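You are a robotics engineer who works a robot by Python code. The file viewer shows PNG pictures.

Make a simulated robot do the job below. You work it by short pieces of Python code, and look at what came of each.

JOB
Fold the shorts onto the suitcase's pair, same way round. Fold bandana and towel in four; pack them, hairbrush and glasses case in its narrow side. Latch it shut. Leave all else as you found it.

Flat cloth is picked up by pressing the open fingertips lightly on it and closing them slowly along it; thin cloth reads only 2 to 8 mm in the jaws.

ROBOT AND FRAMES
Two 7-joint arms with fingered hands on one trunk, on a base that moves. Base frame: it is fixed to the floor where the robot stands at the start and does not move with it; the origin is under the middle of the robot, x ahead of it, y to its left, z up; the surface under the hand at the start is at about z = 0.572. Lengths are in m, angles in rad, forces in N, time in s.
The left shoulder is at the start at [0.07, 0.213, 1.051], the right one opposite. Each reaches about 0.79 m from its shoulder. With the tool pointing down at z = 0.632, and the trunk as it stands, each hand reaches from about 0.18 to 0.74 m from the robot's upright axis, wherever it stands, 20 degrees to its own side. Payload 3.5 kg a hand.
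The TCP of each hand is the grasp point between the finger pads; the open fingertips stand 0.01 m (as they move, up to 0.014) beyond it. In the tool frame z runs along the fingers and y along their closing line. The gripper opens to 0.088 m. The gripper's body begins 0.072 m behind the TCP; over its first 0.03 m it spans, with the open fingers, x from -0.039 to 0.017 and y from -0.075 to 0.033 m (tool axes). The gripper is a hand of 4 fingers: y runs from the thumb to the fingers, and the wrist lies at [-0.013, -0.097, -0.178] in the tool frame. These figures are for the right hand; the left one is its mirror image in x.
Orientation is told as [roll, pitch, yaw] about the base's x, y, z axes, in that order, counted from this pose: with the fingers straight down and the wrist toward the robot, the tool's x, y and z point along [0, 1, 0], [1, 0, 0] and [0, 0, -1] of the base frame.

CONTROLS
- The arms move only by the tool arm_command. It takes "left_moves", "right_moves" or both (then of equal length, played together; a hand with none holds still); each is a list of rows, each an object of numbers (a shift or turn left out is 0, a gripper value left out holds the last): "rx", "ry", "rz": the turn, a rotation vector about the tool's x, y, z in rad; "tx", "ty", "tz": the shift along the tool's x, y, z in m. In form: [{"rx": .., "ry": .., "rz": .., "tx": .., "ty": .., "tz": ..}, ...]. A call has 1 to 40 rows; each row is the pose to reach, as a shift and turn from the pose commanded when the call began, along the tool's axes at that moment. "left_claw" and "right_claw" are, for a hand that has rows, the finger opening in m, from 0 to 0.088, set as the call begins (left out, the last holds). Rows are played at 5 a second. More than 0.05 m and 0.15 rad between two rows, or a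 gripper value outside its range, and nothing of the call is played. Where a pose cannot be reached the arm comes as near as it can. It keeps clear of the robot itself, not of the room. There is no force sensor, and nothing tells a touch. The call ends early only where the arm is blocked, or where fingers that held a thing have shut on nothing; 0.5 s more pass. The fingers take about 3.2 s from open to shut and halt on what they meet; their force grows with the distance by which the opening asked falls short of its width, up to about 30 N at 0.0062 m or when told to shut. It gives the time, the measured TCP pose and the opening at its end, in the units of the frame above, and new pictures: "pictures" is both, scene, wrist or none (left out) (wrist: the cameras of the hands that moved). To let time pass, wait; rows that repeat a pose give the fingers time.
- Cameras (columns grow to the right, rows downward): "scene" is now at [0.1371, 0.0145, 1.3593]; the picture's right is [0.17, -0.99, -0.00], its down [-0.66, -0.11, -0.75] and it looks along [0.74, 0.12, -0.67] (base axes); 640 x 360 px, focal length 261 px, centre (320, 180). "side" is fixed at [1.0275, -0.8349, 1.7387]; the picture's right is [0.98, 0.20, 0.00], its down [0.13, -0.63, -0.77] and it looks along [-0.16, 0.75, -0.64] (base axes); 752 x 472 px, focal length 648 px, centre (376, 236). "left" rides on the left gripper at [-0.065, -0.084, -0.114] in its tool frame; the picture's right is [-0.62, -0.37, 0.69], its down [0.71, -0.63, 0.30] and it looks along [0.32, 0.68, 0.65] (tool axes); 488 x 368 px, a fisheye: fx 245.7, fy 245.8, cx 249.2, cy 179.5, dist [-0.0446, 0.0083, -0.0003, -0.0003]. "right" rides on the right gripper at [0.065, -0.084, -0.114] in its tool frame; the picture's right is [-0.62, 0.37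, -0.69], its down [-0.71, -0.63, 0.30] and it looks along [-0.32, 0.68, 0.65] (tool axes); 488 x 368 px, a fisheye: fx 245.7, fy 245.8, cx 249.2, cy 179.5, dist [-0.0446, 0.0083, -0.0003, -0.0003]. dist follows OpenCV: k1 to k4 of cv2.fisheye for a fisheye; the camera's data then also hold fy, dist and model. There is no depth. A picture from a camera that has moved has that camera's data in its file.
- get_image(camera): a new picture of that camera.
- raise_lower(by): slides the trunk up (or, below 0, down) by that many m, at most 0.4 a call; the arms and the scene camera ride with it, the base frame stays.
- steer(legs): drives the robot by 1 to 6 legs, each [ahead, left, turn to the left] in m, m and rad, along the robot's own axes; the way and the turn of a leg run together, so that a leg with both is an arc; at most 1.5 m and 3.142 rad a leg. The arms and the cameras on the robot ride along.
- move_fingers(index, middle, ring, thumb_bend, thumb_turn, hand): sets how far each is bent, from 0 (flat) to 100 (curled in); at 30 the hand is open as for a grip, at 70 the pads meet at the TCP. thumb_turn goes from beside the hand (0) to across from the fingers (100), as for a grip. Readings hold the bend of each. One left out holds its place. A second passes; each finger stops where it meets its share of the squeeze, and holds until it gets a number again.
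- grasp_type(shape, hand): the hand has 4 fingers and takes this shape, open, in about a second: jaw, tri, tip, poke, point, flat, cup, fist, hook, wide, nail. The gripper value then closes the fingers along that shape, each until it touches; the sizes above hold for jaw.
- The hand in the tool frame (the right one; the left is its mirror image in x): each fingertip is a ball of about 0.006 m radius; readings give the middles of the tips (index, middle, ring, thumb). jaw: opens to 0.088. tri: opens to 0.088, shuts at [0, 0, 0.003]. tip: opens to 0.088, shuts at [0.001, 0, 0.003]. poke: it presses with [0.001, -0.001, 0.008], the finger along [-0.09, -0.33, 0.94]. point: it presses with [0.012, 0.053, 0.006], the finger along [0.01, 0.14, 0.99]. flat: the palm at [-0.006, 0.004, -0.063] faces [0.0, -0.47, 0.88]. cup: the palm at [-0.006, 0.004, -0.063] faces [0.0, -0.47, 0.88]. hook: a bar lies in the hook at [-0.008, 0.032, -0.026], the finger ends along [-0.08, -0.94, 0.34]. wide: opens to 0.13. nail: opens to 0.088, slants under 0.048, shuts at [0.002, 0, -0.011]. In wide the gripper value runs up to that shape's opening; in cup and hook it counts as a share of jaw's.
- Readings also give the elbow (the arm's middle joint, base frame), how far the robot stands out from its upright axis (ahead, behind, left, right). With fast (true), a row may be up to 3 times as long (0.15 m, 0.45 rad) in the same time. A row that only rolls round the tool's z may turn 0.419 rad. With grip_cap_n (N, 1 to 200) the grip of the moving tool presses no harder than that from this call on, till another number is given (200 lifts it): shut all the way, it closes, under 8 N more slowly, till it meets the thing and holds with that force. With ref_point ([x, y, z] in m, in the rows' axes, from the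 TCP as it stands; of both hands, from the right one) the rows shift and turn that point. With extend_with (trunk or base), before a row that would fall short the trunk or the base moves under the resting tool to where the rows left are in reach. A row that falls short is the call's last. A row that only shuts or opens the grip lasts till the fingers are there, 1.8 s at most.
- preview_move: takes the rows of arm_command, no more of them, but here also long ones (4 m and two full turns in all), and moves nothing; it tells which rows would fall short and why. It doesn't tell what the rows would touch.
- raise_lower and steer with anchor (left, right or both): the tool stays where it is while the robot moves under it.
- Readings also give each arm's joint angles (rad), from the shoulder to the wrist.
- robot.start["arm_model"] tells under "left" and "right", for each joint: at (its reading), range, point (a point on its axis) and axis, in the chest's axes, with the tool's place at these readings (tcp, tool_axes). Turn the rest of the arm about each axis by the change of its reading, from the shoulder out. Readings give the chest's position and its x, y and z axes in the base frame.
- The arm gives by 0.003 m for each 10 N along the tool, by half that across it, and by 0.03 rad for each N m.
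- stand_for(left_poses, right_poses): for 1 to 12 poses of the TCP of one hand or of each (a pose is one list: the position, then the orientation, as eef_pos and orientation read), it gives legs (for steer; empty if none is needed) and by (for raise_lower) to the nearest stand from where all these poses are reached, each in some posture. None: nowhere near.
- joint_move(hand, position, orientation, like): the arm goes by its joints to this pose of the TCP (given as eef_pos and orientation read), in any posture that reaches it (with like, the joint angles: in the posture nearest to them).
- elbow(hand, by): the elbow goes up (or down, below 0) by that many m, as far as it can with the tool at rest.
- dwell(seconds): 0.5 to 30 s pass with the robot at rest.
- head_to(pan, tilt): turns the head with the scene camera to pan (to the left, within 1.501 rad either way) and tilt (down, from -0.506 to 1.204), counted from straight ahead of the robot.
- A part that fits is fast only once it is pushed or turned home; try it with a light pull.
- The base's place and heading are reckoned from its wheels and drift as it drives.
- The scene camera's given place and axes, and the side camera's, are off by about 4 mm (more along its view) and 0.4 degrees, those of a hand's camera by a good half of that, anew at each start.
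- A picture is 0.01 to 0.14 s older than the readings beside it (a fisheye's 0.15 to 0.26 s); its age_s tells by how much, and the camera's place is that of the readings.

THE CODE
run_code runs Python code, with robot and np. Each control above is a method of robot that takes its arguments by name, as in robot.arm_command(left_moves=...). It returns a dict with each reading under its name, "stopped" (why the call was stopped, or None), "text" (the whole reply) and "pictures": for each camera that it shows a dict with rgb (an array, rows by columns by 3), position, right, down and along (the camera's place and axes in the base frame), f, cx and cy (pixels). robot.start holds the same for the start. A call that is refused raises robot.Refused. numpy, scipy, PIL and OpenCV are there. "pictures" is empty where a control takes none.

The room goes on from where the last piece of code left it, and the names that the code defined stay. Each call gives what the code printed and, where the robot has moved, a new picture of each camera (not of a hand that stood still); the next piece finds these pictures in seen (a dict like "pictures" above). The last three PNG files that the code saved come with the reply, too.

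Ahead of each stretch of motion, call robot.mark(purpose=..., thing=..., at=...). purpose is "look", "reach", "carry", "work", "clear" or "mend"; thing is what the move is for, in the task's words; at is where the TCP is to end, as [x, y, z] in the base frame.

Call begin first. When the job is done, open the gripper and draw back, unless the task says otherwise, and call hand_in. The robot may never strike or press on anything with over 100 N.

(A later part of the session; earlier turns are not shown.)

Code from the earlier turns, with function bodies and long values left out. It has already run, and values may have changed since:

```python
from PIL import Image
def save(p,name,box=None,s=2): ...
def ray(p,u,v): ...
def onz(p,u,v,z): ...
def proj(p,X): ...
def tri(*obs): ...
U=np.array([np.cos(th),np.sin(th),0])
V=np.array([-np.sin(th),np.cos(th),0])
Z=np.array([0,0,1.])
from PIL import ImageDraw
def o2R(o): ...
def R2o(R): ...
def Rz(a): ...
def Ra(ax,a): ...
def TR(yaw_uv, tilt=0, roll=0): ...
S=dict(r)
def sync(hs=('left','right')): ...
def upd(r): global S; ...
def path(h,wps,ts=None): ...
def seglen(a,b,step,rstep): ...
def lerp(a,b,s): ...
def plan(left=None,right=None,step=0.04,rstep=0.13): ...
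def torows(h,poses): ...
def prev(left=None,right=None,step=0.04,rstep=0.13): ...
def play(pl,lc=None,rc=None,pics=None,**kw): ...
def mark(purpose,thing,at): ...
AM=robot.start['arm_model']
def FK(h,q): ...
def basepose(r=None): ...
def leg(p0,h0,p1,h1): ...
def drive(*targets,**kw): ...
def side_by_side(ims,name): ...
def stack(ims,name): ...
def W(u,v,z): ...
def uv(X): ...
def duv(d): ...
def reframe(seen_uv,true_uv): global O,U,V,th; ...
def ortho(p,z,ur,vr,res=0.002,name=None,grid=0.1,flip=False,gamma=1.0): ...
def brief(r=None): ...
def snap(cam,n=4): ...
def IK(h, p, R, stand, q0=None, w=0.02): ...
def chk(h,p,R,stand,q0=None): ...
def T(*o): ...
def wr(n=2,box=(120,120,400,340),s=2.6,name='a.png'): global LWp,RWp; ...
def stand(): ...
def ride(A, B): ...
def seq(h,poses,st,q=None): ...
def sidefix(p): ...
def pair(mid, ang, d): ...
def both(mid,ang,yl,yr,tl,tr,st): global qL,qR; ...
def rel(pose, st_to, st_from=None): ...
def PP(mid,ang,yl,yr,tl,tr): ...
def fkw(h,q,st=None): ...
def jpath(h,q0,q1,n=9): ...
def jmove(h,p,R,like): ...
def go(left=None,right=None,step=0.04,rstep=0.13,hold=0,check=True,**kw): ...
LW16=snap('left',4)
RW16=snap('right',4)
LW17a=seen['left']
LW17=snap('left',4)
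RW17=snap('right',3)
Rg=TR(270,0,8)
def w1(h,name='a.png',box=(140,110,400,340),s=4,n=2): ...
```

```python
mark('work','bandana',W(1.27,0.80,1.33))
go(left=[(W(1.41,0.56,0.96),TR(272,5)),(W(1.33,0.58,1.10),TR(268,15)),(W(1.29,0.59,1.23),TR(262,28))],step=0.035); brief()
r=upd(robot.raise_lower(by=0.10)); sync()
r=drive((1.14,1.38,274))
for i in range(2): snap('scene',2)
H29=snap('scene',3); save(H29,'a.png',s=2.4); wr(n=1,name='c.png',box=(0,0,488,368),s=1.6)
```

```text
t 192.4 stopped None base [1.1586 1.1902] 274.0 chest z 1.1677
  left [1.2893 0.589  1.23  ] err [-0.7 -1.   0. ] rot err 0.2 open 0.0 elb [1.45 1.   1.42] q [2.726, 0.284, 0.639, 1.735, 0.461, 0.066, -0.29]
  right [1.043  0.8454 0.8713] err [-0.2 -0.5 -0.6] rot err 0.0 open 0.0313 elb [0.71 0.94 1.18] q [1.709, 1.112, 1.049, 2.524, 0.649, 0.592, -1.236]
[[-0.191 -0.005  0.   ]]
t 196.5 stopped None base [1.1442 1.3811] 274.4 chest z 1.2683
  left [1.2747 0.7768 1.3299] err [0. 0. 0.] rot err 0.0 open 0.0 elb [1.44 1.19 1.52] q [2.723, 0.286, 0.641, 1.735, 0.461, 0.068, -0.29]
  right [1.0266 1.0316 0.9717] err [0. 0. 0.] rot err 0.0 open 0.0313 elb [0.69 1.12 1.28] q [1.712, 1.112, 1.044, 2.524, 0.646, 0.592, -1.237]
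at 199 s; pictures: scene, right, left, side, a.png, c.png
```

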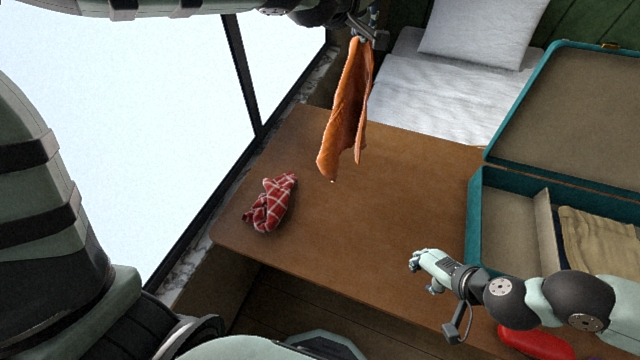

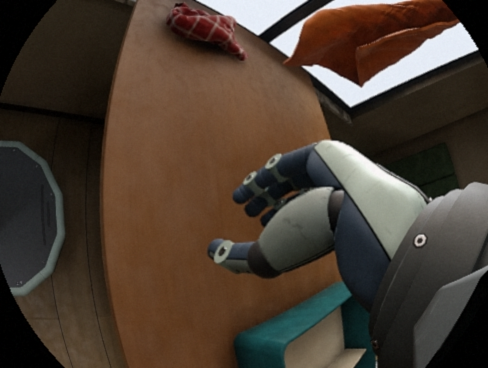

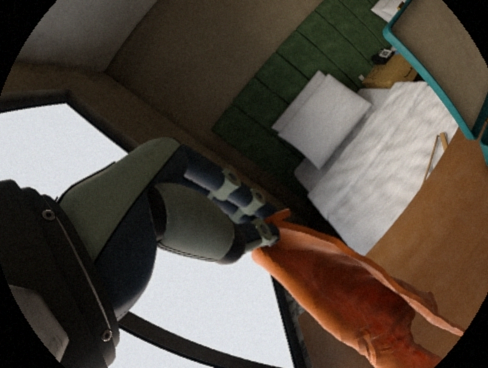

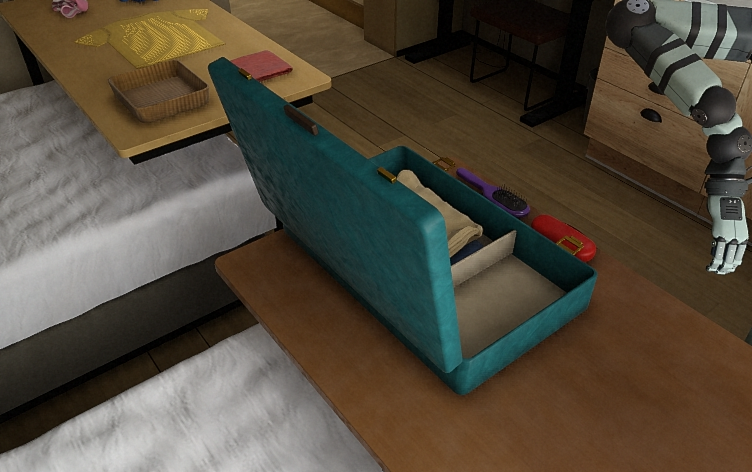

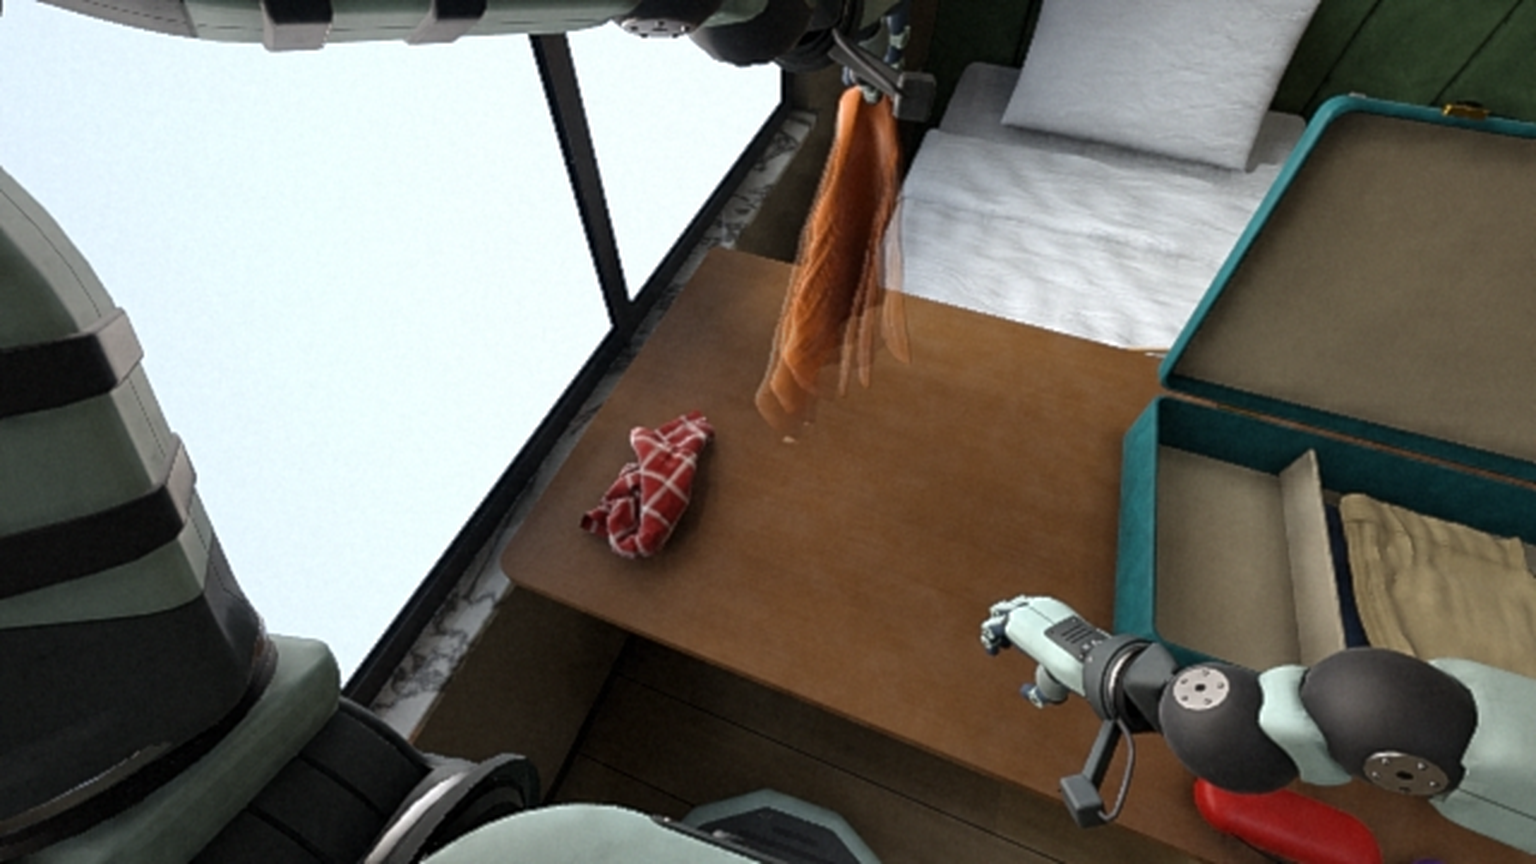

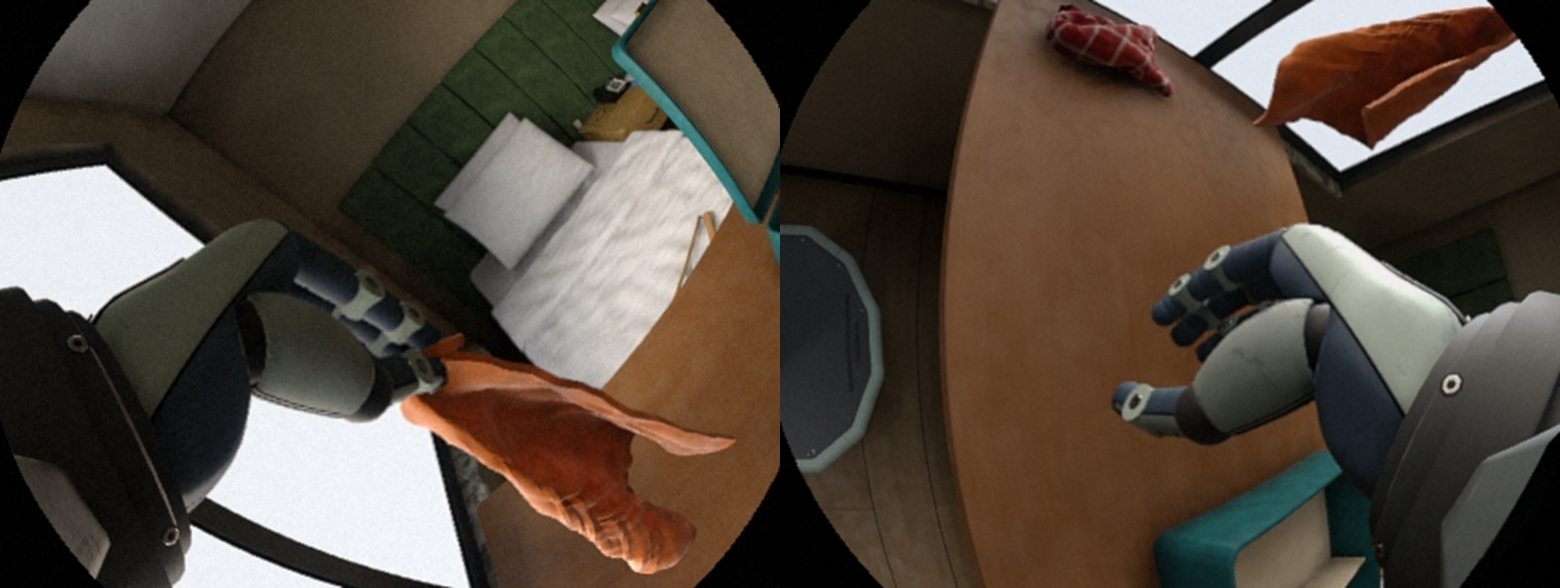

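```python
import inspect
brief()
```

```text
t 196.5 stopped None base [1.1442 1.3811] 274.4 chest z 1.2683
  left [1.2747 0.7768 1.3299] err [0. 0. 0.] rot err 0.0 open 0.0 elb [1.44 1.19 1.52] q [2.723, 0.286, 0.641, 1.735, 0.461, 0.068, -0.29]
  right [1.0266 1.0316 0.9717] err [0. 0. 0.] rot err 0.0 open 0.0313 elb [0.69 1.12 1.28] q [1.712, 1.112, 1.044, 2.524, 0.646, 0.592, -1.237]
at 199 s; pictures: none, as the robot has not moved
```

```python
HP=snap('scene',1); SP=snap('side',1); LWp=snap('left',1); RWp=snap('right',1)
save(HP,'a.png',s=2.2); save(SP,'b.png',s=2)
side_by_side([Image.fromarray(p['rgb']).resize((854,644),Image.LANCZOS) for p in (LWp,RWp)],'c.png')
```

```text
at 202 s; pictures: a.png, b.png, c.png
```

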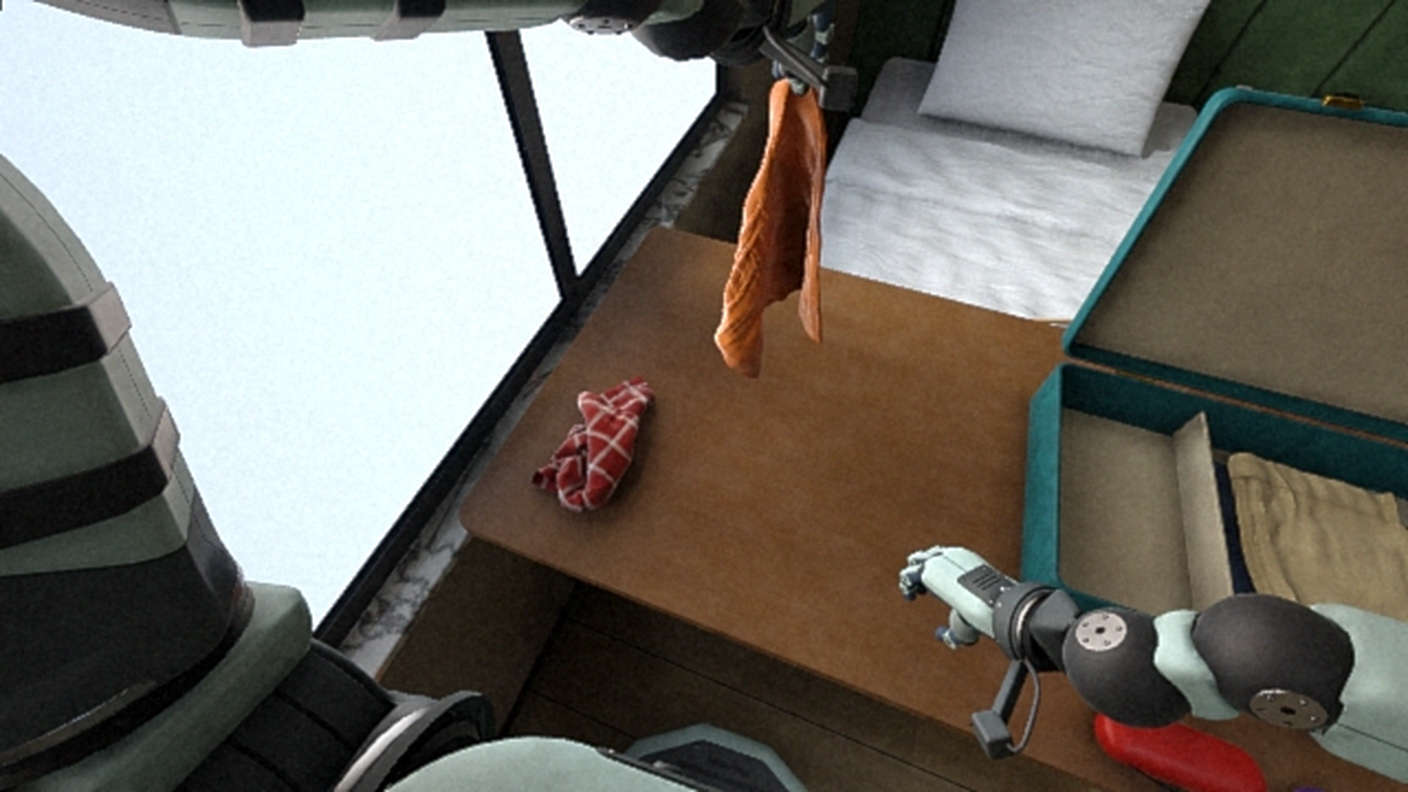

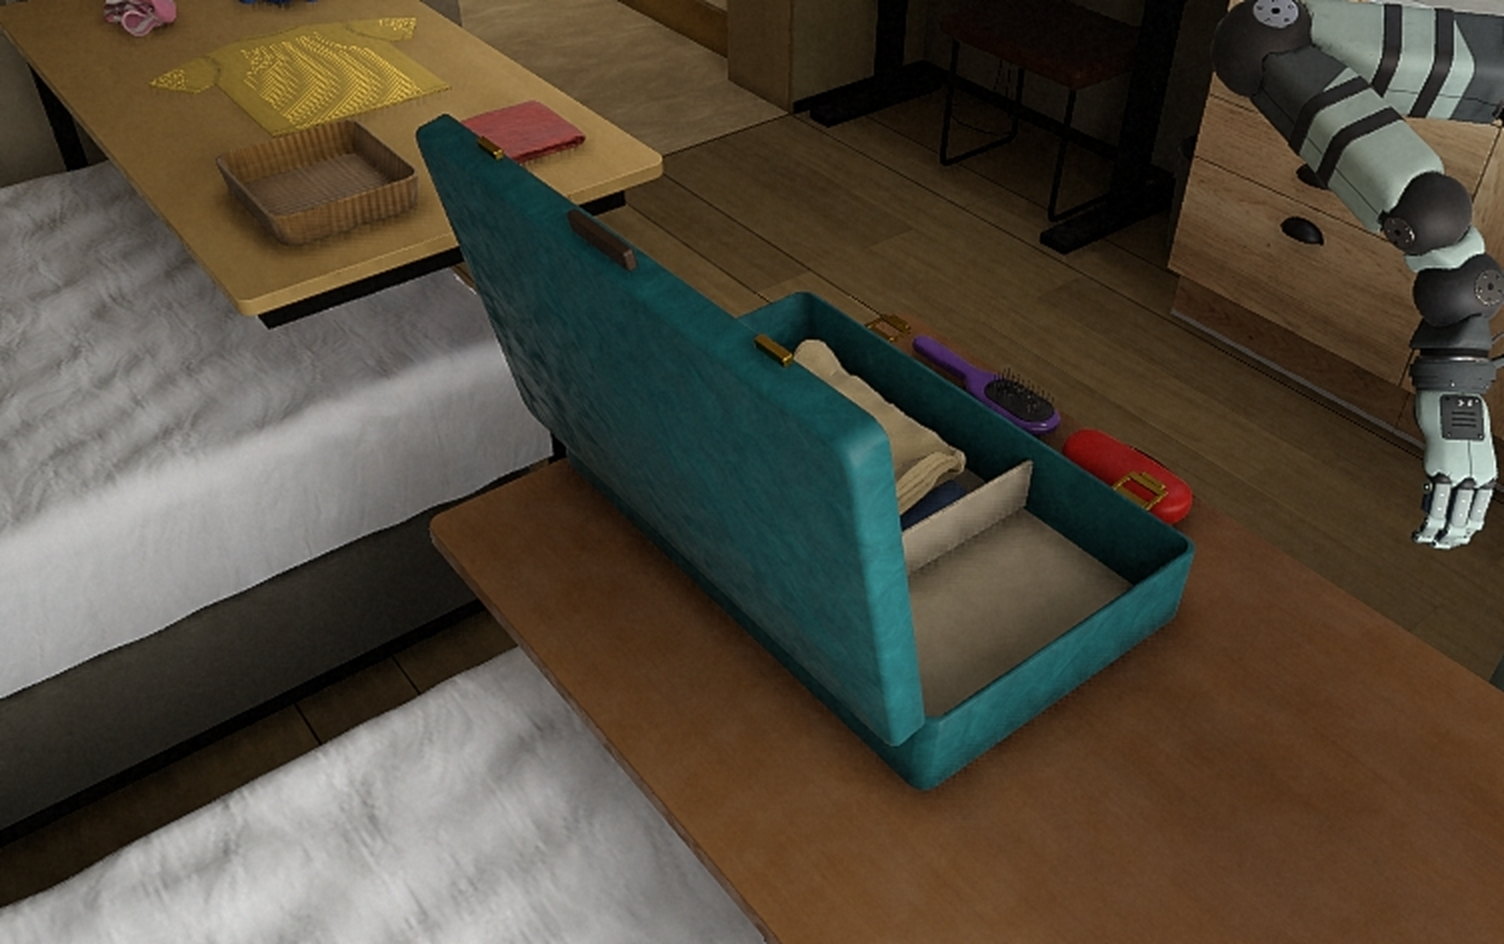

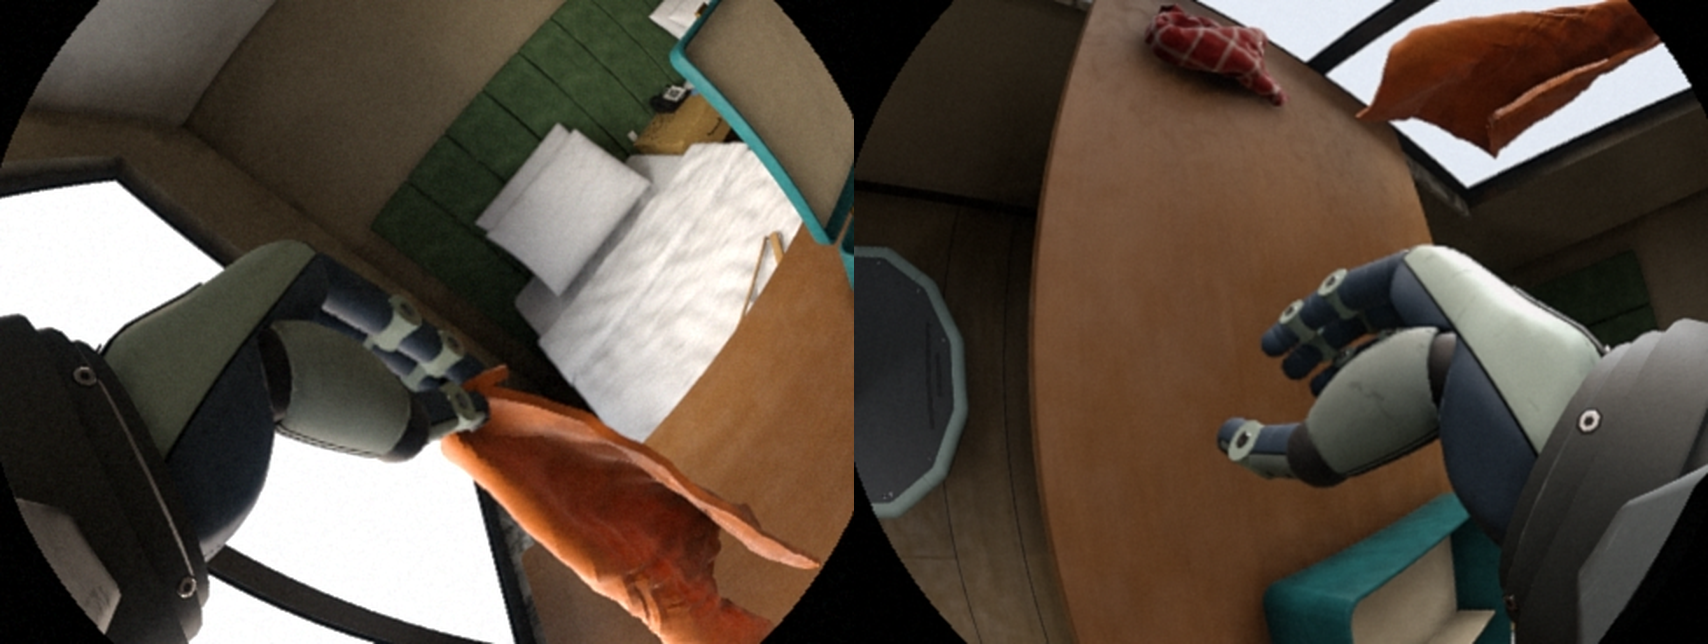

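```python
print(T((HP,372.7,154.5),(RWp,366,89),(LWp,467,324)))
print(T((HP,343,171),(RWp,288,67)))
r=upd(robot.dwell(seconds=6))
fr=[]
for i in range(3):
    HP=snap('scene',1); RWp=snap('right',1); LWp=snap('left',1)
    fr.append((HP,RWp,LWp))
ims=[]
for HP,RWp,LWp in fr:
    a=Image.fromarray(HP['rgb']).crop((300,10,420,200)).resize((360,570),Image.LANCZOS)
    b=Image.fromarray(RWp['rgb']).crop((260,0,470,130)).resize((630,390),Image.LANCZOS)
    c=Image.fromarray(LWp['rgb']).crop((240,190,488,368)).resize((744,534),Image.LANCZOS)
    I=Image.new('RGB',(360+630+744,570)); I.paste(a,(0,0)); I.paste(b,(360,0)); I.paste(c,(990,0)); ims.append(I)
for n,I in zip('abc',ims): I.save(n+'.png')
```

```text
(array([1.2111, 0.8179, 1.048 ]), array([0.0183, 0.0204, 0.0297]))
(array([1.2915, 0.8094, 0.9389]), array([0.0183, 0.0183]))
at 211 s; pictures: scene, side, a.png, b.png, c.png
```

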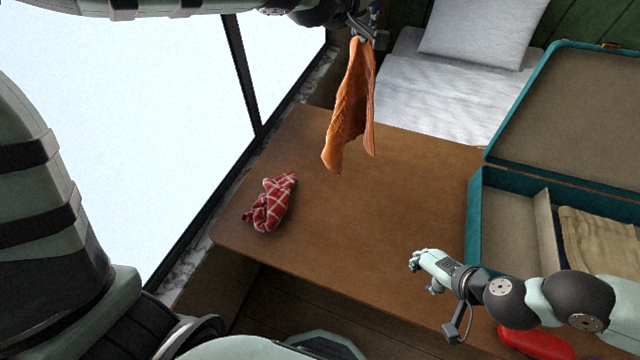

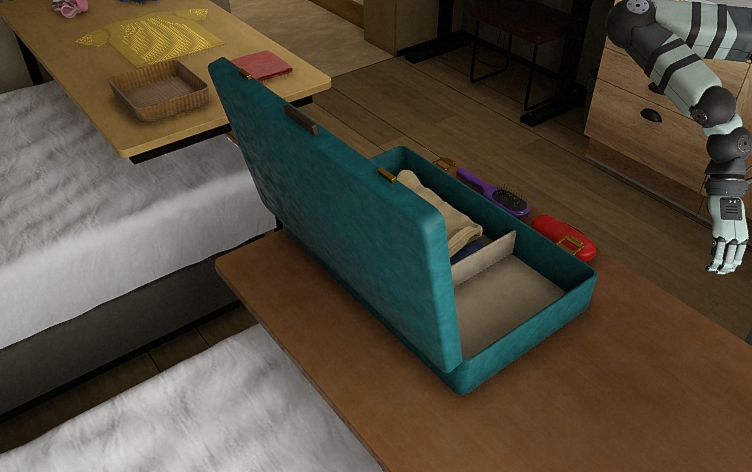

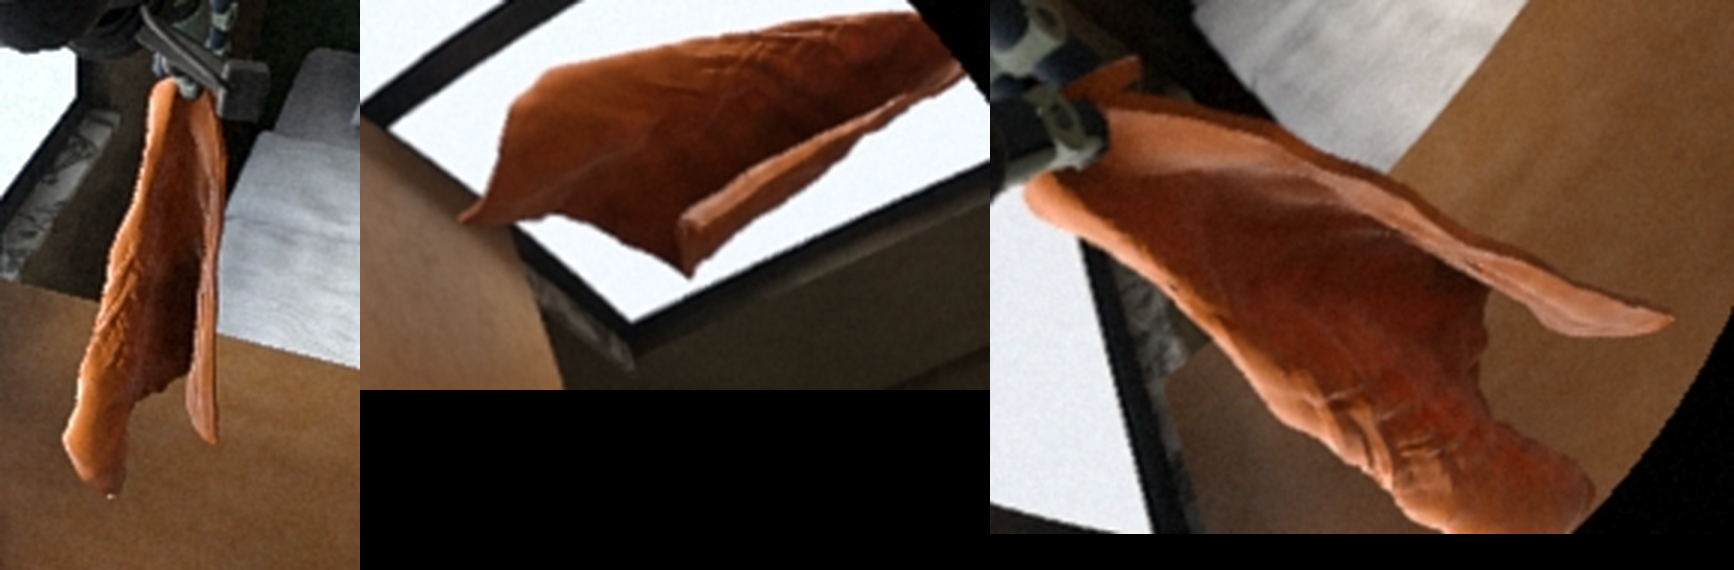

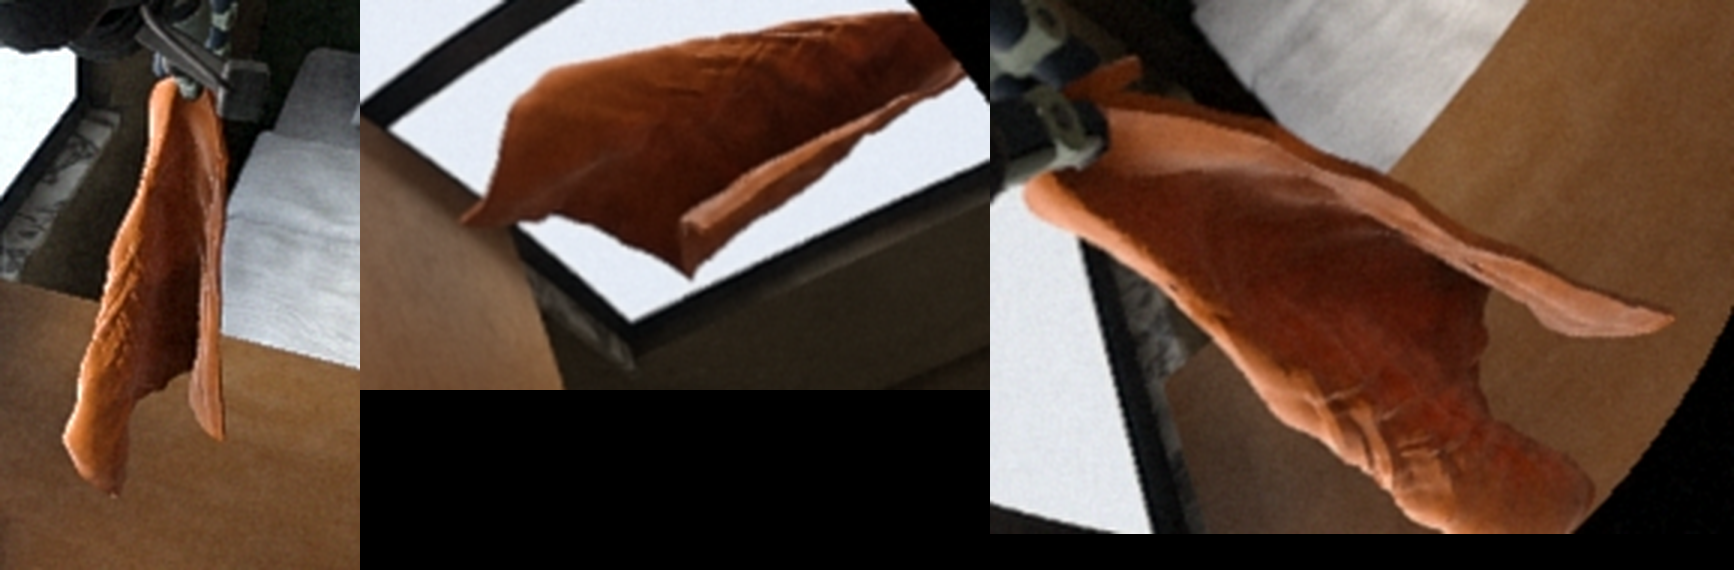

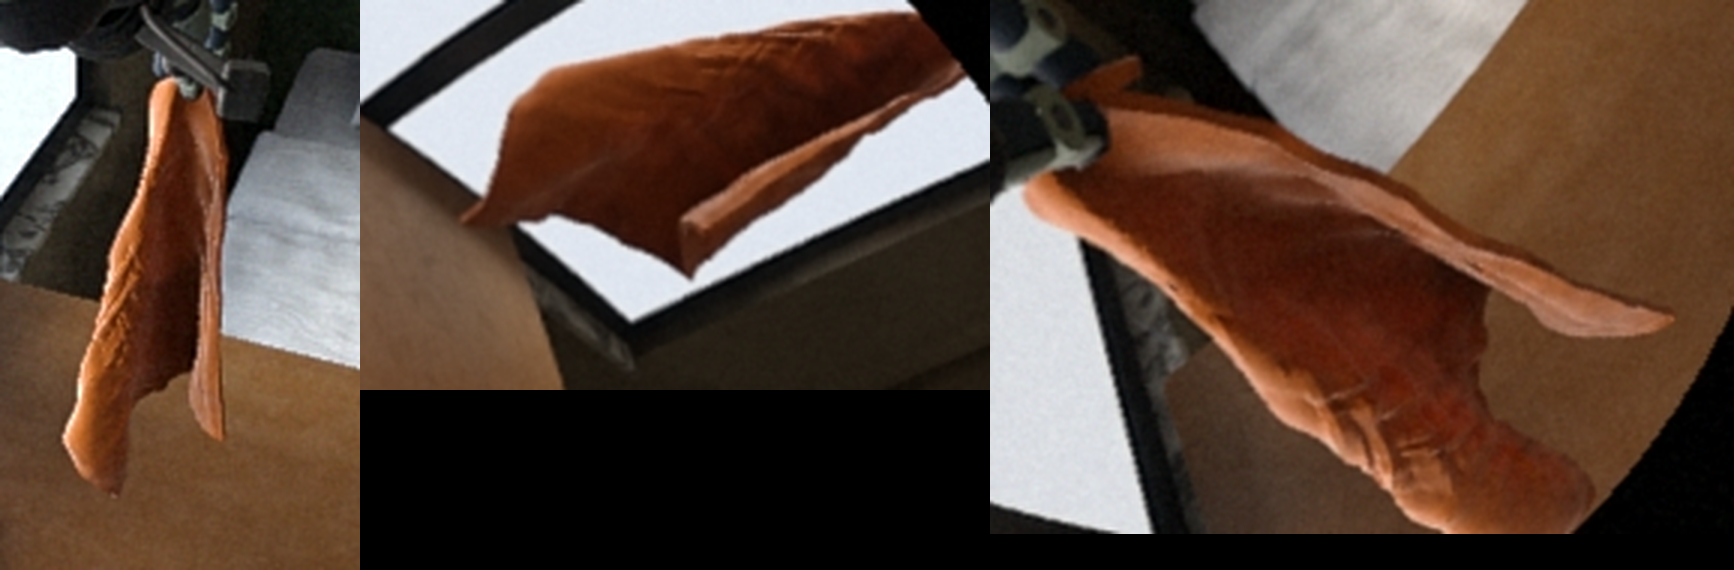

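```python
print('A1',T((HP,374,156.3),(RWp,370,74),(LWp,467.7,296)))
print('A2',T((HP,374,156.3),(RWp,370.7,92.7),(LWp,467.7,296)))
print('A3',T((HP,374,156.3),(LWp,467.7,296)))
print('low',T((HP,338,174.5),(RWp,294,73)))
print('kneeL',T((HP,321.5,156),(RWp,311,35)))
print('kneeL2',T((HP,321.5,156),(RWp,322,24)))
X=W(*T((HP,374,156.3),(LWp,467.7,296))[0]); print(proj(RWp,X[None]))
for z in (1.1,1.05,1.0,0.97,0.95):
    X=onz(RWp,370.7,92.7,z); print(z,uv(X),proj(HP,X[None]),proj(LWp,X[None]))
print(uv(HP['position']),uv(RWp['position']),uv(LWp['position']))
```

```text
A1 (array([1.2072, 0.8136, 1.0595]), array([0.0051, 0.0044, 0.0009]))
A2 (array([1.2011, 0.801 , 1.0438]), array([0.0062, 0.01  , 0.0101]))
A3 (array([1.2057, 0.8163, 1.0675]), array([0.0023, 0.0023]))
low (array([1.2953, 0.8038, 0.9307]), array([0.0018, 0.0018]))
kneeL (array([1.3484, 0.8084, 0.9959]), array([0.0037, 0.0037]))
kneeL2 (array([1.3368, 0.8318, 1.0289]), array([0.0007, 0.0007]))
[376.8019  73.4395]
1.1 [0.9414 1.2609 1.1   ] [493.3287 454.8214] [667.9128 234.2742]
1.05 [1.1619 0.8528 1.05  ] [385.7117 176.8267] [507.8355 285.0497]
1.0 [1.3823 0.4447 1.    ] [348.8075  81.4965] [317.7021 255.7829]
0.97 [1.5145 0.1998 0.97  ] [336.388   49.4143] [275.2566 244.9324]
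0.95 [1.6027 0.0365 0.95  ] [330.1557  33.3154] [258.4023 240.2331]
[1.172  1.2563 1.5585] [1.0093 1.1352 1.0846] [1.2292 0.9096 1.3899]
at 211 s; pictures: none, as the robot has not moved
```

```python
def over(p,pts,box,s,cols=None):
    im=Image.fromarray(p['rgb']).crop(box); im=im.resize((int(im.width*s),int(im.height*s)),Image.LANCZOS); d=ImageDraw.Draw(im)
    px=proj(p,np.array(pts))
    for i,(x,y) in enumerate(px):
        x=(x-box[0])*s; y=(y-box[1])*s; c=(cols[i] if cols else (0,255,0))
        d.ellipse([x-3,y-3,x+3,y+3],outline=c); d.text((x+4,y-4),str(i),fill=c)
    return im
o,dd=ray(RWp,370.7,92.7)
pts=[o+dd*t for t in np.arange(0.38,0.52,0.02)]
print([uv(x).round(3) for x in pts])
HP=snap('scene',4); RWp=snap('right',4); LWp=snap('left',4)
side_by_side([over(HP,pts,(310,20,400,190),5),over(LWp,pts,(300,200,488,368),5)],'a.png')
over(RWp,pts,(280,0,470,120),6).save('b.png')
```

```text
[array([1.189, 0.803, 1.044]), array([1.198, 0.785, 1.042]), array([1.208, 0.768, 1.04 ]), array([1.217, 0.75 , 1.037]), array([1.227, 0.733, 1.035]), array([1.236, 0.715, 1.033]), array([1.246, 0.698, 1.031]), array([1.255, 0.68 , 1.029])]
at 211 s; pictures: a.png, b.png
```

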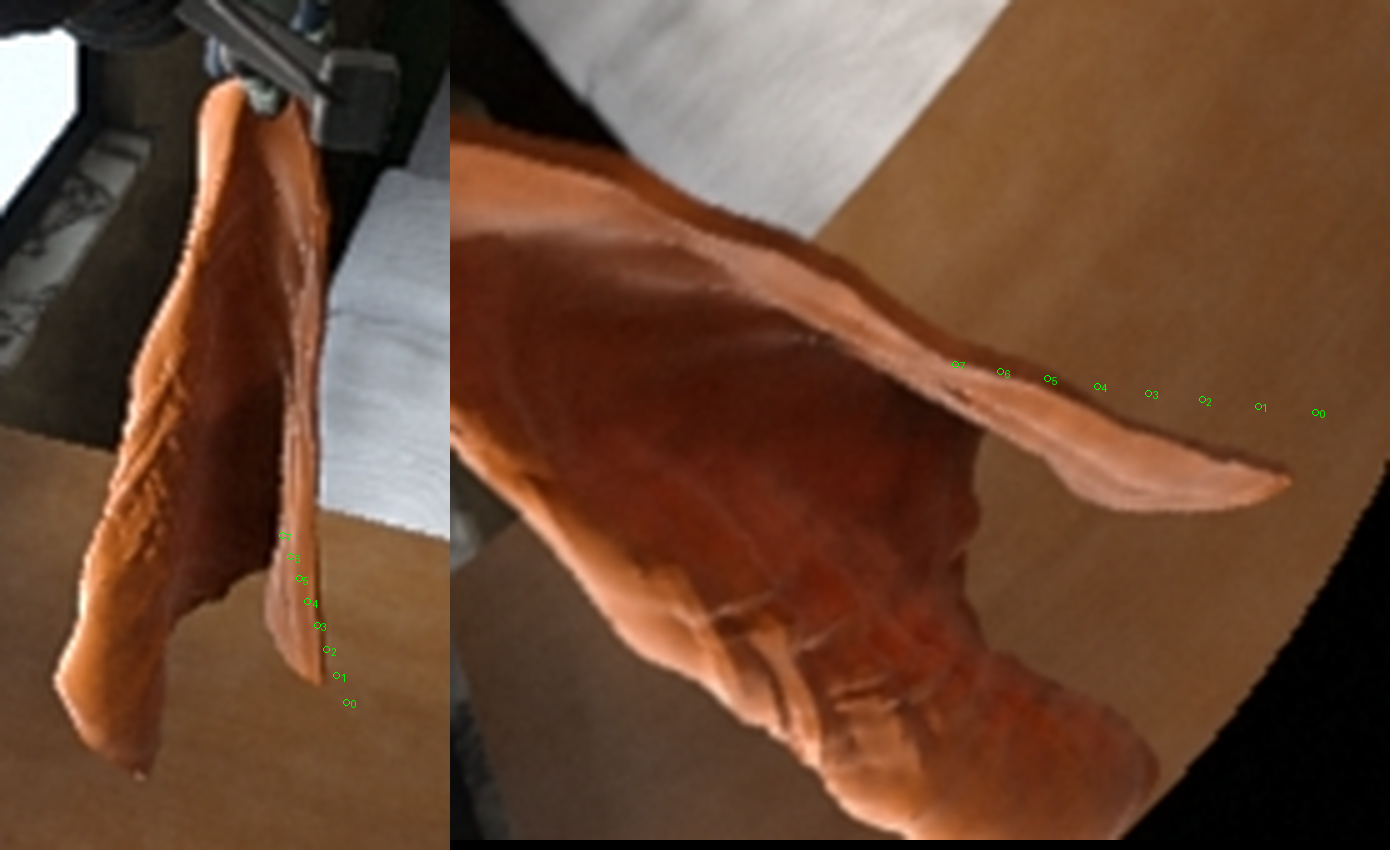

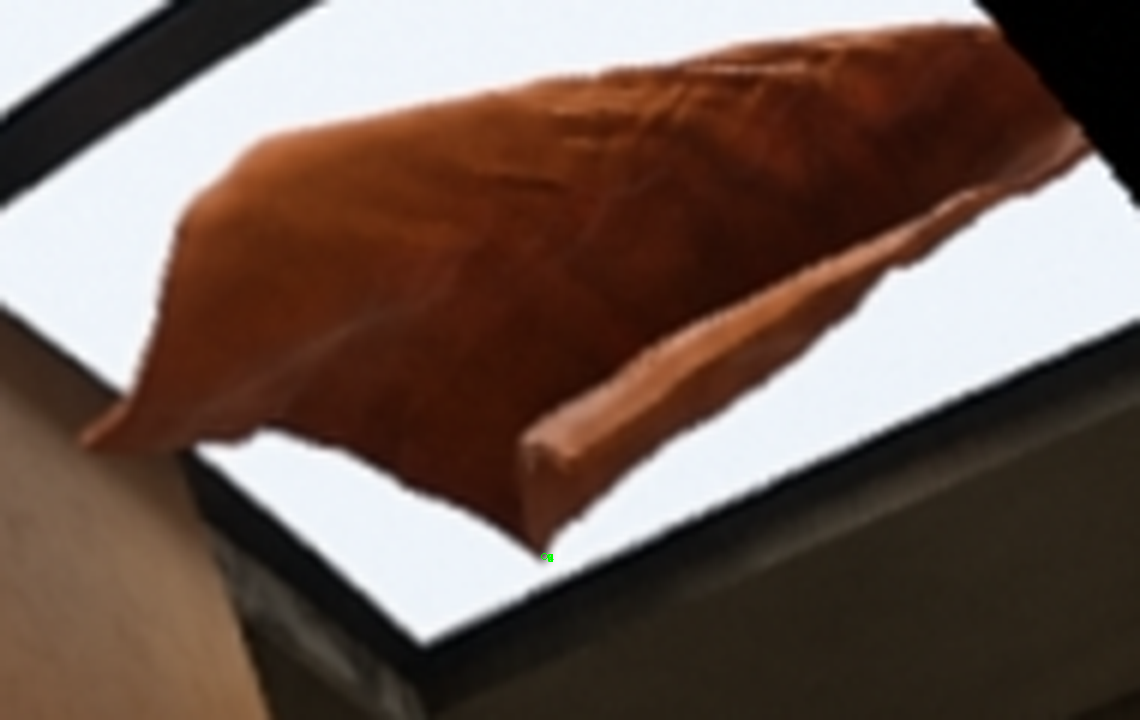

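```python
print(np.round(AM['left']['range'],2).tolist()); print(np.round(AM['right']['range'],2).tolist())
st=stand(); print(st)
qr=np.array(S['right_joint angles']); ql=np.array(S['left_joint angles'])
pts,_=FK('right',qr); print(np.round(pts,3))
for yaw in (210,225,240):
  for roll in (40,60,80):
    for tilt in (0,):
        print(yaw,roll,end=' '); chk('right',W(1.215,0.797,1.085),TR(yaw,tilt,roll),st,qr)
```

```text
[[-1.15, 2.97], [-0.4, 2.57], [-2.57, 2.57], [0.03, 2.51], [-1.47, 1.47], [-2.01, 2.01], [-3.0, 3.0]]
[[-1.15, 2.97], [-0.4, 2.57], [-2.57, 2.57], [0.03, 2.51], [-1.47, 1.47], [-2.01, 2.01], [-3.0, 3.0]]
(np.float64(1.1443133595567074), np.float64(1.3810421723120976), np.float64(274.4459903382922), 1.268)
[[ 0.067 -0.146  0.   ]
 [ 0.067 -0.213  0.   ]
 [ 0.106 -0.293  0.006]
 [ 0.221 -0.467  0.008]
 [ 0.276 -0.261 -0.061]
 [ 0.27  -0.216 -0.117]
 [ 0.295 -0.194 -0.161]
 [ 0.334 -0.142 -0.294]]
210 40 right [1.215 0.797 1.085] err 0.000 0.00 q [ 1.03  0.06  1.98  1.58 -0.11  1.89 -0.91] elb [0.97 1.03 1.13]
210 60 right [1.215 0.797 1.085] err 0.000 0.00 q [ 1.17  0.21  1.63  1.71 -0.14  1.76 -0.43] elb [0.93 1.02 1.16]
210 80 right [1.215 0.797 1.085] err 0.000 0.00 q [ 1.44  0.16  1.14  1.7  -0.19  1.74  0.17] elb [0.94 1.   1.22]
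225 40 right [1.215 0.797 1.085] err 0.000 0.00 q [ 0.9   0.13  2.15  1.72 -0.01  1.71 -1.11] elb [0.94 1.05 1.1 ]
225 60 right [1.215 0.797 1.085] err 0.000 0.00 q [ 1.1   0.36  1.74  1.84 -0.04  1.48 -0.53] elb [0.88 1.03 1.14]
225 80 right [1.215 0.797 1.085] err 0.000 0.00 q [ 1.6   0.24  0.89  1.81 -0.43  1.46  0.12] elb [0.91 1.   1.26]
240 40 right [1.215 0.797 1.085] err 0.000 0.00 q [1.63 0.25 1.54 1.66 1.24 0.81 0.56] elb [0.92 1.   1.29]
240 60 right [1.215 0.797 1.085] err 0.000 0.00 q [ 1.17  0.5   1.77  1.87  0.37  1.13 -0.24] elb [0.84 1.03 1.17]
240 80 right [1.215 0.797 1.085] err 0.000 0.00 q [ 1.15  0.5   1.37  1.82 -0.7   0.92 -0.68] elb [0.84 1.04 1.15]
at 211 s; pictures: none, as the robot has not moved
```

```python
rgm=np.array(AM['left']['range'])
def marg(q): return np.min(np.minimum(q-rgm[:,0],rgm[:,1]-q))
def dirv(a): return np.cos(np.radians(a))*U+np.sin(np.radians(a))*V
def lean(R,toward,ang):
    # rigidly turn so that the fingers (pointing down) lean toward room direction `toward` by ang deg
    ax=np.cross(-Z,dirv(toward)); return Ra(ax/np.linalg.norm(ax),np.radians(ang))@R
qn=[2.2,0.6,0.7,1.8,0.6,0.1,-0.4]
def evalseq(h,poses,st,q=None,verbose=False):
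    q=qn if q is None else q; worst=9; E=0; els=[]
    for p,R in poses:
        q,ep,er,el=IK(h,p,R,st,q); worst=min(worst,marg(q)); E=max(E,ep+0.1*er); els.append(el)
        if verbose: print(h,uv(p).round(3),'err %.3f %.2f'%(ep,er),q.round(2),el.round(2))
    return worst,E,np.array(els)
def fold2poses(N,a,L,w,yl,yr,ln=30,z=0.812):
    A=dirv(a); Fd=dirv(a-90); n=W(N[0],N[1],z); out={}
    for h,sg,y in (('left',-1,yl),('right',1,yr)):
        R=TR(a+y); b=n+sg*Fd*(w/2-0.02)
        out[h]=[(b+A*(L-0.02),R),(b+A*(L*0.55)+Z*L*0.42,lean(R,a,ln*0.5)),(b+A*0.035+Z*0.012,lean(R,a,ln))]
    return out
res=[]
for a,N in ((360,(1.06,0.70)),(345,(1.08,0.73)),(330,(1.08,0.75))):
  for st in ((1.0,1.18,300,1.12),(1.1,1.18,300,1.12),(1.0,1.18,320,1.12),(0.9,1.18,315,1.12),(1.1,1.2,280,1.12),(1.0,1.18,285,1.12)):
    for yl,yr in ((-60,40),(-80,30)):
        P=fold2poses(N,a,0.31,0.155,yl,yr)
        l=evalseq('left',P['left'],st); r=evalseq('right',P['right'],st)
        print(a,st,yl,yr,'L %.2f %.3f  R %.2f %.3f'%(l[0],l[1],r[0],r[1]),'elbL',l[2][:,0].max().round(2),'elbR',r[2][-1].round(2))
```

```text
360 (1.0, 1.18, 300, 1.12) -60 40 L 0.02 0.071  R 0.17 0.028 elbL 1.4 elbR [0.83 0.71 1.14]
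360 (1.0, 1.18, 300, 1.12) -80 30 L 0.02 0.040  R 0.02 0.025 elbL 1.43 elbR [0.88 0.71 1.14]
360 (1.1, 1.18, 300, 1.12) -60 40 L 0.02 0.046  R 0.50 0.000 elbL 1.43 elbR [0.84 0.74 1.15]
360 (1.1, 1.18, 300, 1.12) -80 30 L 0.02 0.024  R 0.55 0.000 elbL 1.47 elbR [0.82 0.75 1.14]
360 (1.0, 1.18, 320, 1.12) -60 40 L 0.02 0.047  R 0.59 0.000 elbL 1.36 elbR [0.81 0.7  1.16]
360 (1.0, 1.18, 320, 1.12) -80 30 L 0.02 0.026  R 0.54 0.000 elbL 1.38 elbR [0.79 0.7  1.16]
360 (0.9, 1.18, 315, 1.12) -60 40 L 0.03 0.000  R 0.02 0.040 elbL 1.3 elbR [0.88 0.69 1.15]
360 (0.9, 1.18, 315, 1.12) -80 30 L 0.02 0.014  R 0.02 0.028 elbL 1.32 elbR [0.89 0.7  1.15]
360 (1.1, 1.2, 280, 1.12) -60 40 L 0.02 0.076  R 0.02 0.049 elbL 1.43 elbR [0.84 0.8  1.08]
360 (1.1, 1.2, 280, 1.12) -80 30 L 0.02 0.047  R 0.02 0.037 elbL 1.49 elbR [0.83 0.81 1.09]
360 (1.0, 1.18, 285, 1.12) -60 40 L 0.02 0.048  R 0.02 0.075 elbL 1.42 elbR [0.79 0.76 1.1 ]
360 (1.0, 1.18, 285, 1.12) -80 30 L 0.02 0.020  R 0.02 0.063 elbL 1.46 elbR [0.78 0.76 1.1 ]
345 (1.0, 1.18, 300, 1.12) -60 40 L 0.02 0.038  R 0.02 0.031 elbL 1.41 elbR [0.92 0.72 1.17]
345 (1.0, 1.18, 300, 1.12) -80 30 L 0.02 0.007  R 0.02 0.043 elbL 1.43 elbR [0.92 0.73 1.17]
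345 (1.1, 1.18, 300, 1.12) -60 40 L 0.02 0.075  R 0.54 0.000 elbL 1.46 elbR [0.8  0.76 1.17]
345 (1.1, 1.18, 300, 1.12) -80 30 L 0.02 0.044  R 0.59 0.000 elbL 1.49 elbR [0.79 0.77 1.16]
345 (1.0, 1.18, 320, 1.12) -60 40 L 0.02 0.000  R 0.44 0.000 elbL 1.35 elbR [0.8  0.71 1.18]
345 (1.0, 1.18, 320, 1.12) -80 30 L 0.02 0.000  R 0.41 0.000 elbL 1.36 elbR [0.79 0.71 1.18]
345 (0.9, 1.18, 315, 1.12) -60 40 L 0.02 0.006  R 0.02 0.041 elbL 1.29 elbR [0.93 0.71 1.17]
345 (0.9, 1.18, 315, 1.12) -80 30 L 0.02 0.000  R 0.02 0.102 elbL 1.29 elbR [0.88 0.71 1.03]
345 (1.1, 1.2, 280, 1.12) -60 40 L 0.02 0.049  R 0.02 0.056 elbL 1.49 elbR [0.89 0.79 1.13]
345 (1.1, 1.2, 280, 1.12) -80 30 L 0.02 0.020  R 0.02 0.043 elbL 1.52 elbR [0.91 0.79 1.13]
345 (1.0, 1.18, 285, 1.12) -60 40 L 0.02 0.027  R 0.02 0.077 elbL 1.44 elbR [0.77 0.76 1.14]
345 (1.0, 1.18, 285, 1.12) -80 30 L 0.02 0.000  R 0.02 0.066 elbL 1.46 elbR [0.76 0.76 1.14]
330 (1.0, 1.18, 300, 1.12) -60 40 L 0.02 0.014  R 0.02 0.057 elbL 1.39 elbR [0.93 0.73 1.18]
330 (1.0, 1.18, 300, 1.12) -80 30 L 0.02 0.000  R 0.02 0.135 elbL 1.39 elbR [0.88 0.78 0.94]
330 (1.1, 1.18, 300, 1.12) -60 40 L 0.02 0.045  R 0.50 0.000 elbL 1.45 elbR [0.76 0.79 1.17]
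330 (1.1, 1.18, 300, 1.12) -80 30 L 0.02 0.015  R 0.46 0.000 elbL 1.46 elbR [0.75 0.8  1.16]
330 (1.0, 1.18, 320, 1.12) -60 40 L 0.02 0.008  R 0.31 0.000 elbL 1.33 elbR [0.79 0.71 1.19]
330 (1.0, 1.18, 320, 1.12) -80 30 L 0.02 0.016  R 0.28 0.000 elbL 1.32 elbR [0.78 0.71 1.18]
330 (0.9, 1.18, 315, 1.12) -60 40 L 0.02 0.186  R 0.02 0.138 elbL 1.24 elbR [0.87 0.71 1.02]
330 (0.9, 1.18, 315, 1.12) -80 30 L 0.06 0.030  R 0.02 0.148 elbL 1.26 elbR [0.86 0.71 1.01]
330 (1.1, 1.2, 280, 1.12) -60 40 L 0.02 0.031  R 0.02 0.049 elbL 1.48 elbR [0.93 0.8  1.16]
330 (1.1, 1.2, 280, 1.12) -80 30 L 0.02 0.002  R 0.02 0.083 elbL 1.49 elbR [0.89 0.81 1.04]
330 (1.0, 1.18, 285, 1.12) -60 40 L 0.02 0.014  R 0.02 0.091 elbL 1.42 elbR [0.85 0.77 1.04]
330 (1.0, 1.18, 285, 1.12) -80 30 L 0.02 0.000  R 0.02 0.101 elbL 1.43 elbR [0.84 0.78 1.02]
at 211 s; pictures: none, as the robot has not moved
```

```python
def show(N,a,L,w,yl,yr,st,ln=30):
    P=fold2poses(N,a,L,w,yl,yr,ln); print('--',N,a,st,yl,yr,ln)
    for h in P: evalseq(h,P[h],st,verbose=True)
show((1.06,0.70),360,0.31,0.155,-70,40,(1.0,1.18,320,1.12))
show((1.02,0.97),360,0.31,0.155,-60,40,(0.85,1.35,320,1.2))
show((1.02,0.97),360,0.31,0.155,-60,40,(0.75,1.25,335,1.2))
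show((1.02,0.97),360,0.31,0.155,-80,30,(0.9,1.4,305,1.2))
print(np.round(AM['left']['axis'],2)); print(np.round(AM['left']['point'],3)); print(AM['left']['at'])
```

```text
-- (1.06, 0.7) 360 (1.0, 1.18, 320, 1.12) -70 40 30
left [1.35  0.758 0.812] err 0.000 0.00 [ 1.85 -0.15  0.83  1.41  0.53  0.19 -0.46] [1.37 1.06 1.18]
left [1.23  0.757 0.942] err 0.000 0.00 [ 2.03 -0.38  1.34  1.48  1.25  0.3  -0.28] [1.29 1.04 1.23]
left [1.095 0.758 0.824] err 0.024 0.12 [ 0.89 -0.38  1.48  1.5   0.04  1.7  -2.09] [1.26 1.06 0.95]
right [1.35  0.642 0.812] err 0.000 0.00 [ 1.71  0.38  0.5   0.9  -0.15 -0.9  -1.57] [1.07 0.71 1.13]
right [1.23  0.642 0.942] err 0.000 0.00 [ 2.38  0.83  0.2   1.62 -0.19 -0.77 -1.78] [0.91 0.7  1.25]
right [1.095 0.642 0.824] err 0.000 0.00 [ 2.31  1.23 -0.15  1.66 -0.47 -0.81 -2.25] [0.81 0.7  1.16]
-- (1.02, 0.97) 360 (0.85, 1.35, 320, 1.2) -60 40 30
left [1.31  1.027 0.812] err 0.000 0.00 [ 1.71  0.16  0.67  1.51  0.35  0.36 -0.58] [1.29 1.3  1.22]
left [1.19  1.027 0.942] err 0.000 0.00 [ 2.1  -0.19  0.91  1.95  1.01  0.51  0.11] [1.19 1.24 1.33]
left [1.055 1.027 0.824] err 0.029 0.21 [ 1.31 -0.38  1.08  1.52  1.45  1.09 -0.06] [1.15 1.2  1.12]
right [1.31  0.912 0.812] err 0.004 0.02 [ 1.29 -0.06  0.65  0.22 -0.01 -0.97 -1.55] [1.   0.99 1.1 ]
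right [1.19  0.912 0.942] err 0.000 0.00 [ 1.99  0.62  0.57  1.64 -0.11 -0.39 -1.74] [0.85 0.86 1.28]
right [1.055 0.912 0.824] err 0.000 0.00 [ 1.63  0.98  0.4   1.75 -0.54 -0.35 -2.29] [0.75 0.84 1.18]
-- (1.02, 0.97) 360 (0.75, 1.25, 335, 1.2) -60 40 30
left [1.31  1.027 0.812] err 0.000 0.00 [ 1.65  0.12  0.62  1.23  0.17  0.06 -0.86] [1.18 1.3  1.2 ]
left [1.19  1.027 0.942] err 0.000 0.00 [ 2.1   0.02  0.81  1.97  0.62  0.57 -0.43] [1.14 1.29 1.33]
left [1.055 1.027 0.824] err 0.000 0.00 [ 1.01  0.09  1.29  1.91  0.68  1.65 -1.28] [1.13 1.3  1.04]
right [1.31  0.912 0.812] err 0.000 0.00 [ 1.38  0.04  0.6   0.44 -0.06 -0.74 -1.31] [0.99 0.91 1.12]
right [1.19  0.912 0.942] err 0.000 0.00 [ 2.07  0.6   0.48  1.8  -0.14 -0.09 -1.55] [0.87 0.79 1.3 ]
right [1.055 0.912 0.824] err 0.000 0.00 [ 1.6   0.95  0.32  1.99 -0.7   0.07 -2.32] [0.79 0.74 1.18]
-- (1.02, 0.97) 360 (0.9, 1.4, 305, 1.2) -80 30 30
left [1.31  1.027 0.812] err 0.000 0.00 [ 1.75  0.4   0.58  1.66  0.17  0.35 -0.85] [1.36 1.29 1.23]
left [1.19  1.027 0.942] err 0.000 0.00 [ 2.15 -0.02  0.82  2.05  0.85  0.49 -0.12] [1.24 1.23 1.35]
left [1.055 1.027 0.824] err 0.013 0.12 [ 1.45 -0.38  1.05  1.55  1.45  0.84 -0.1 ] [1.16 1.17 1.15]
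right [1.31  0.912 0.812] err 0.019 0.08 [ 1.28 -0.23  0.61  0.2  -0.   -0.87 -1.5 ] [0.99 1.05 1.1 ]
right [1.19  0.912 0.942] err 0.024 0.12 [ 1.42  0.05 -0.32  0.05 -1.45 -0.35 -0.26] [0.91 0.97 1.13]
right [1.055 0.912 0.824] err 0.000 0.00 [ 1.54  0.24 -0.32  1.25 -1.45 -0.   -1.55] [0.87 0.94 1.16]
[[ 0.   -1.   -0.  ]
 [-0.88 -0.    0.47]
 [-0.31 -0.75 -0.59]
 [ 0.35  0.48 -0.8 ]
 [ 0.82  0.25  0.51]
 [ 0.2  -0.97  0.15]
 [-0.61 -0.01  0.79]]
[[0.067 0.145 0.   ]
 [0.067 0.213 0.   ]
 [0.095 0.279 0.052]
 [0.184 0.421 0.176]
 [0.307 0.241 0.123]
 [0.345 0.24  0.062]
 [0.379 0.241 0.018]]
[2.65116, 0.84701, 0.75887, 2.3075, 1.03463, 0.09721, -0.25325]
at 211 s; pictures: none, as the robot has not moved
```

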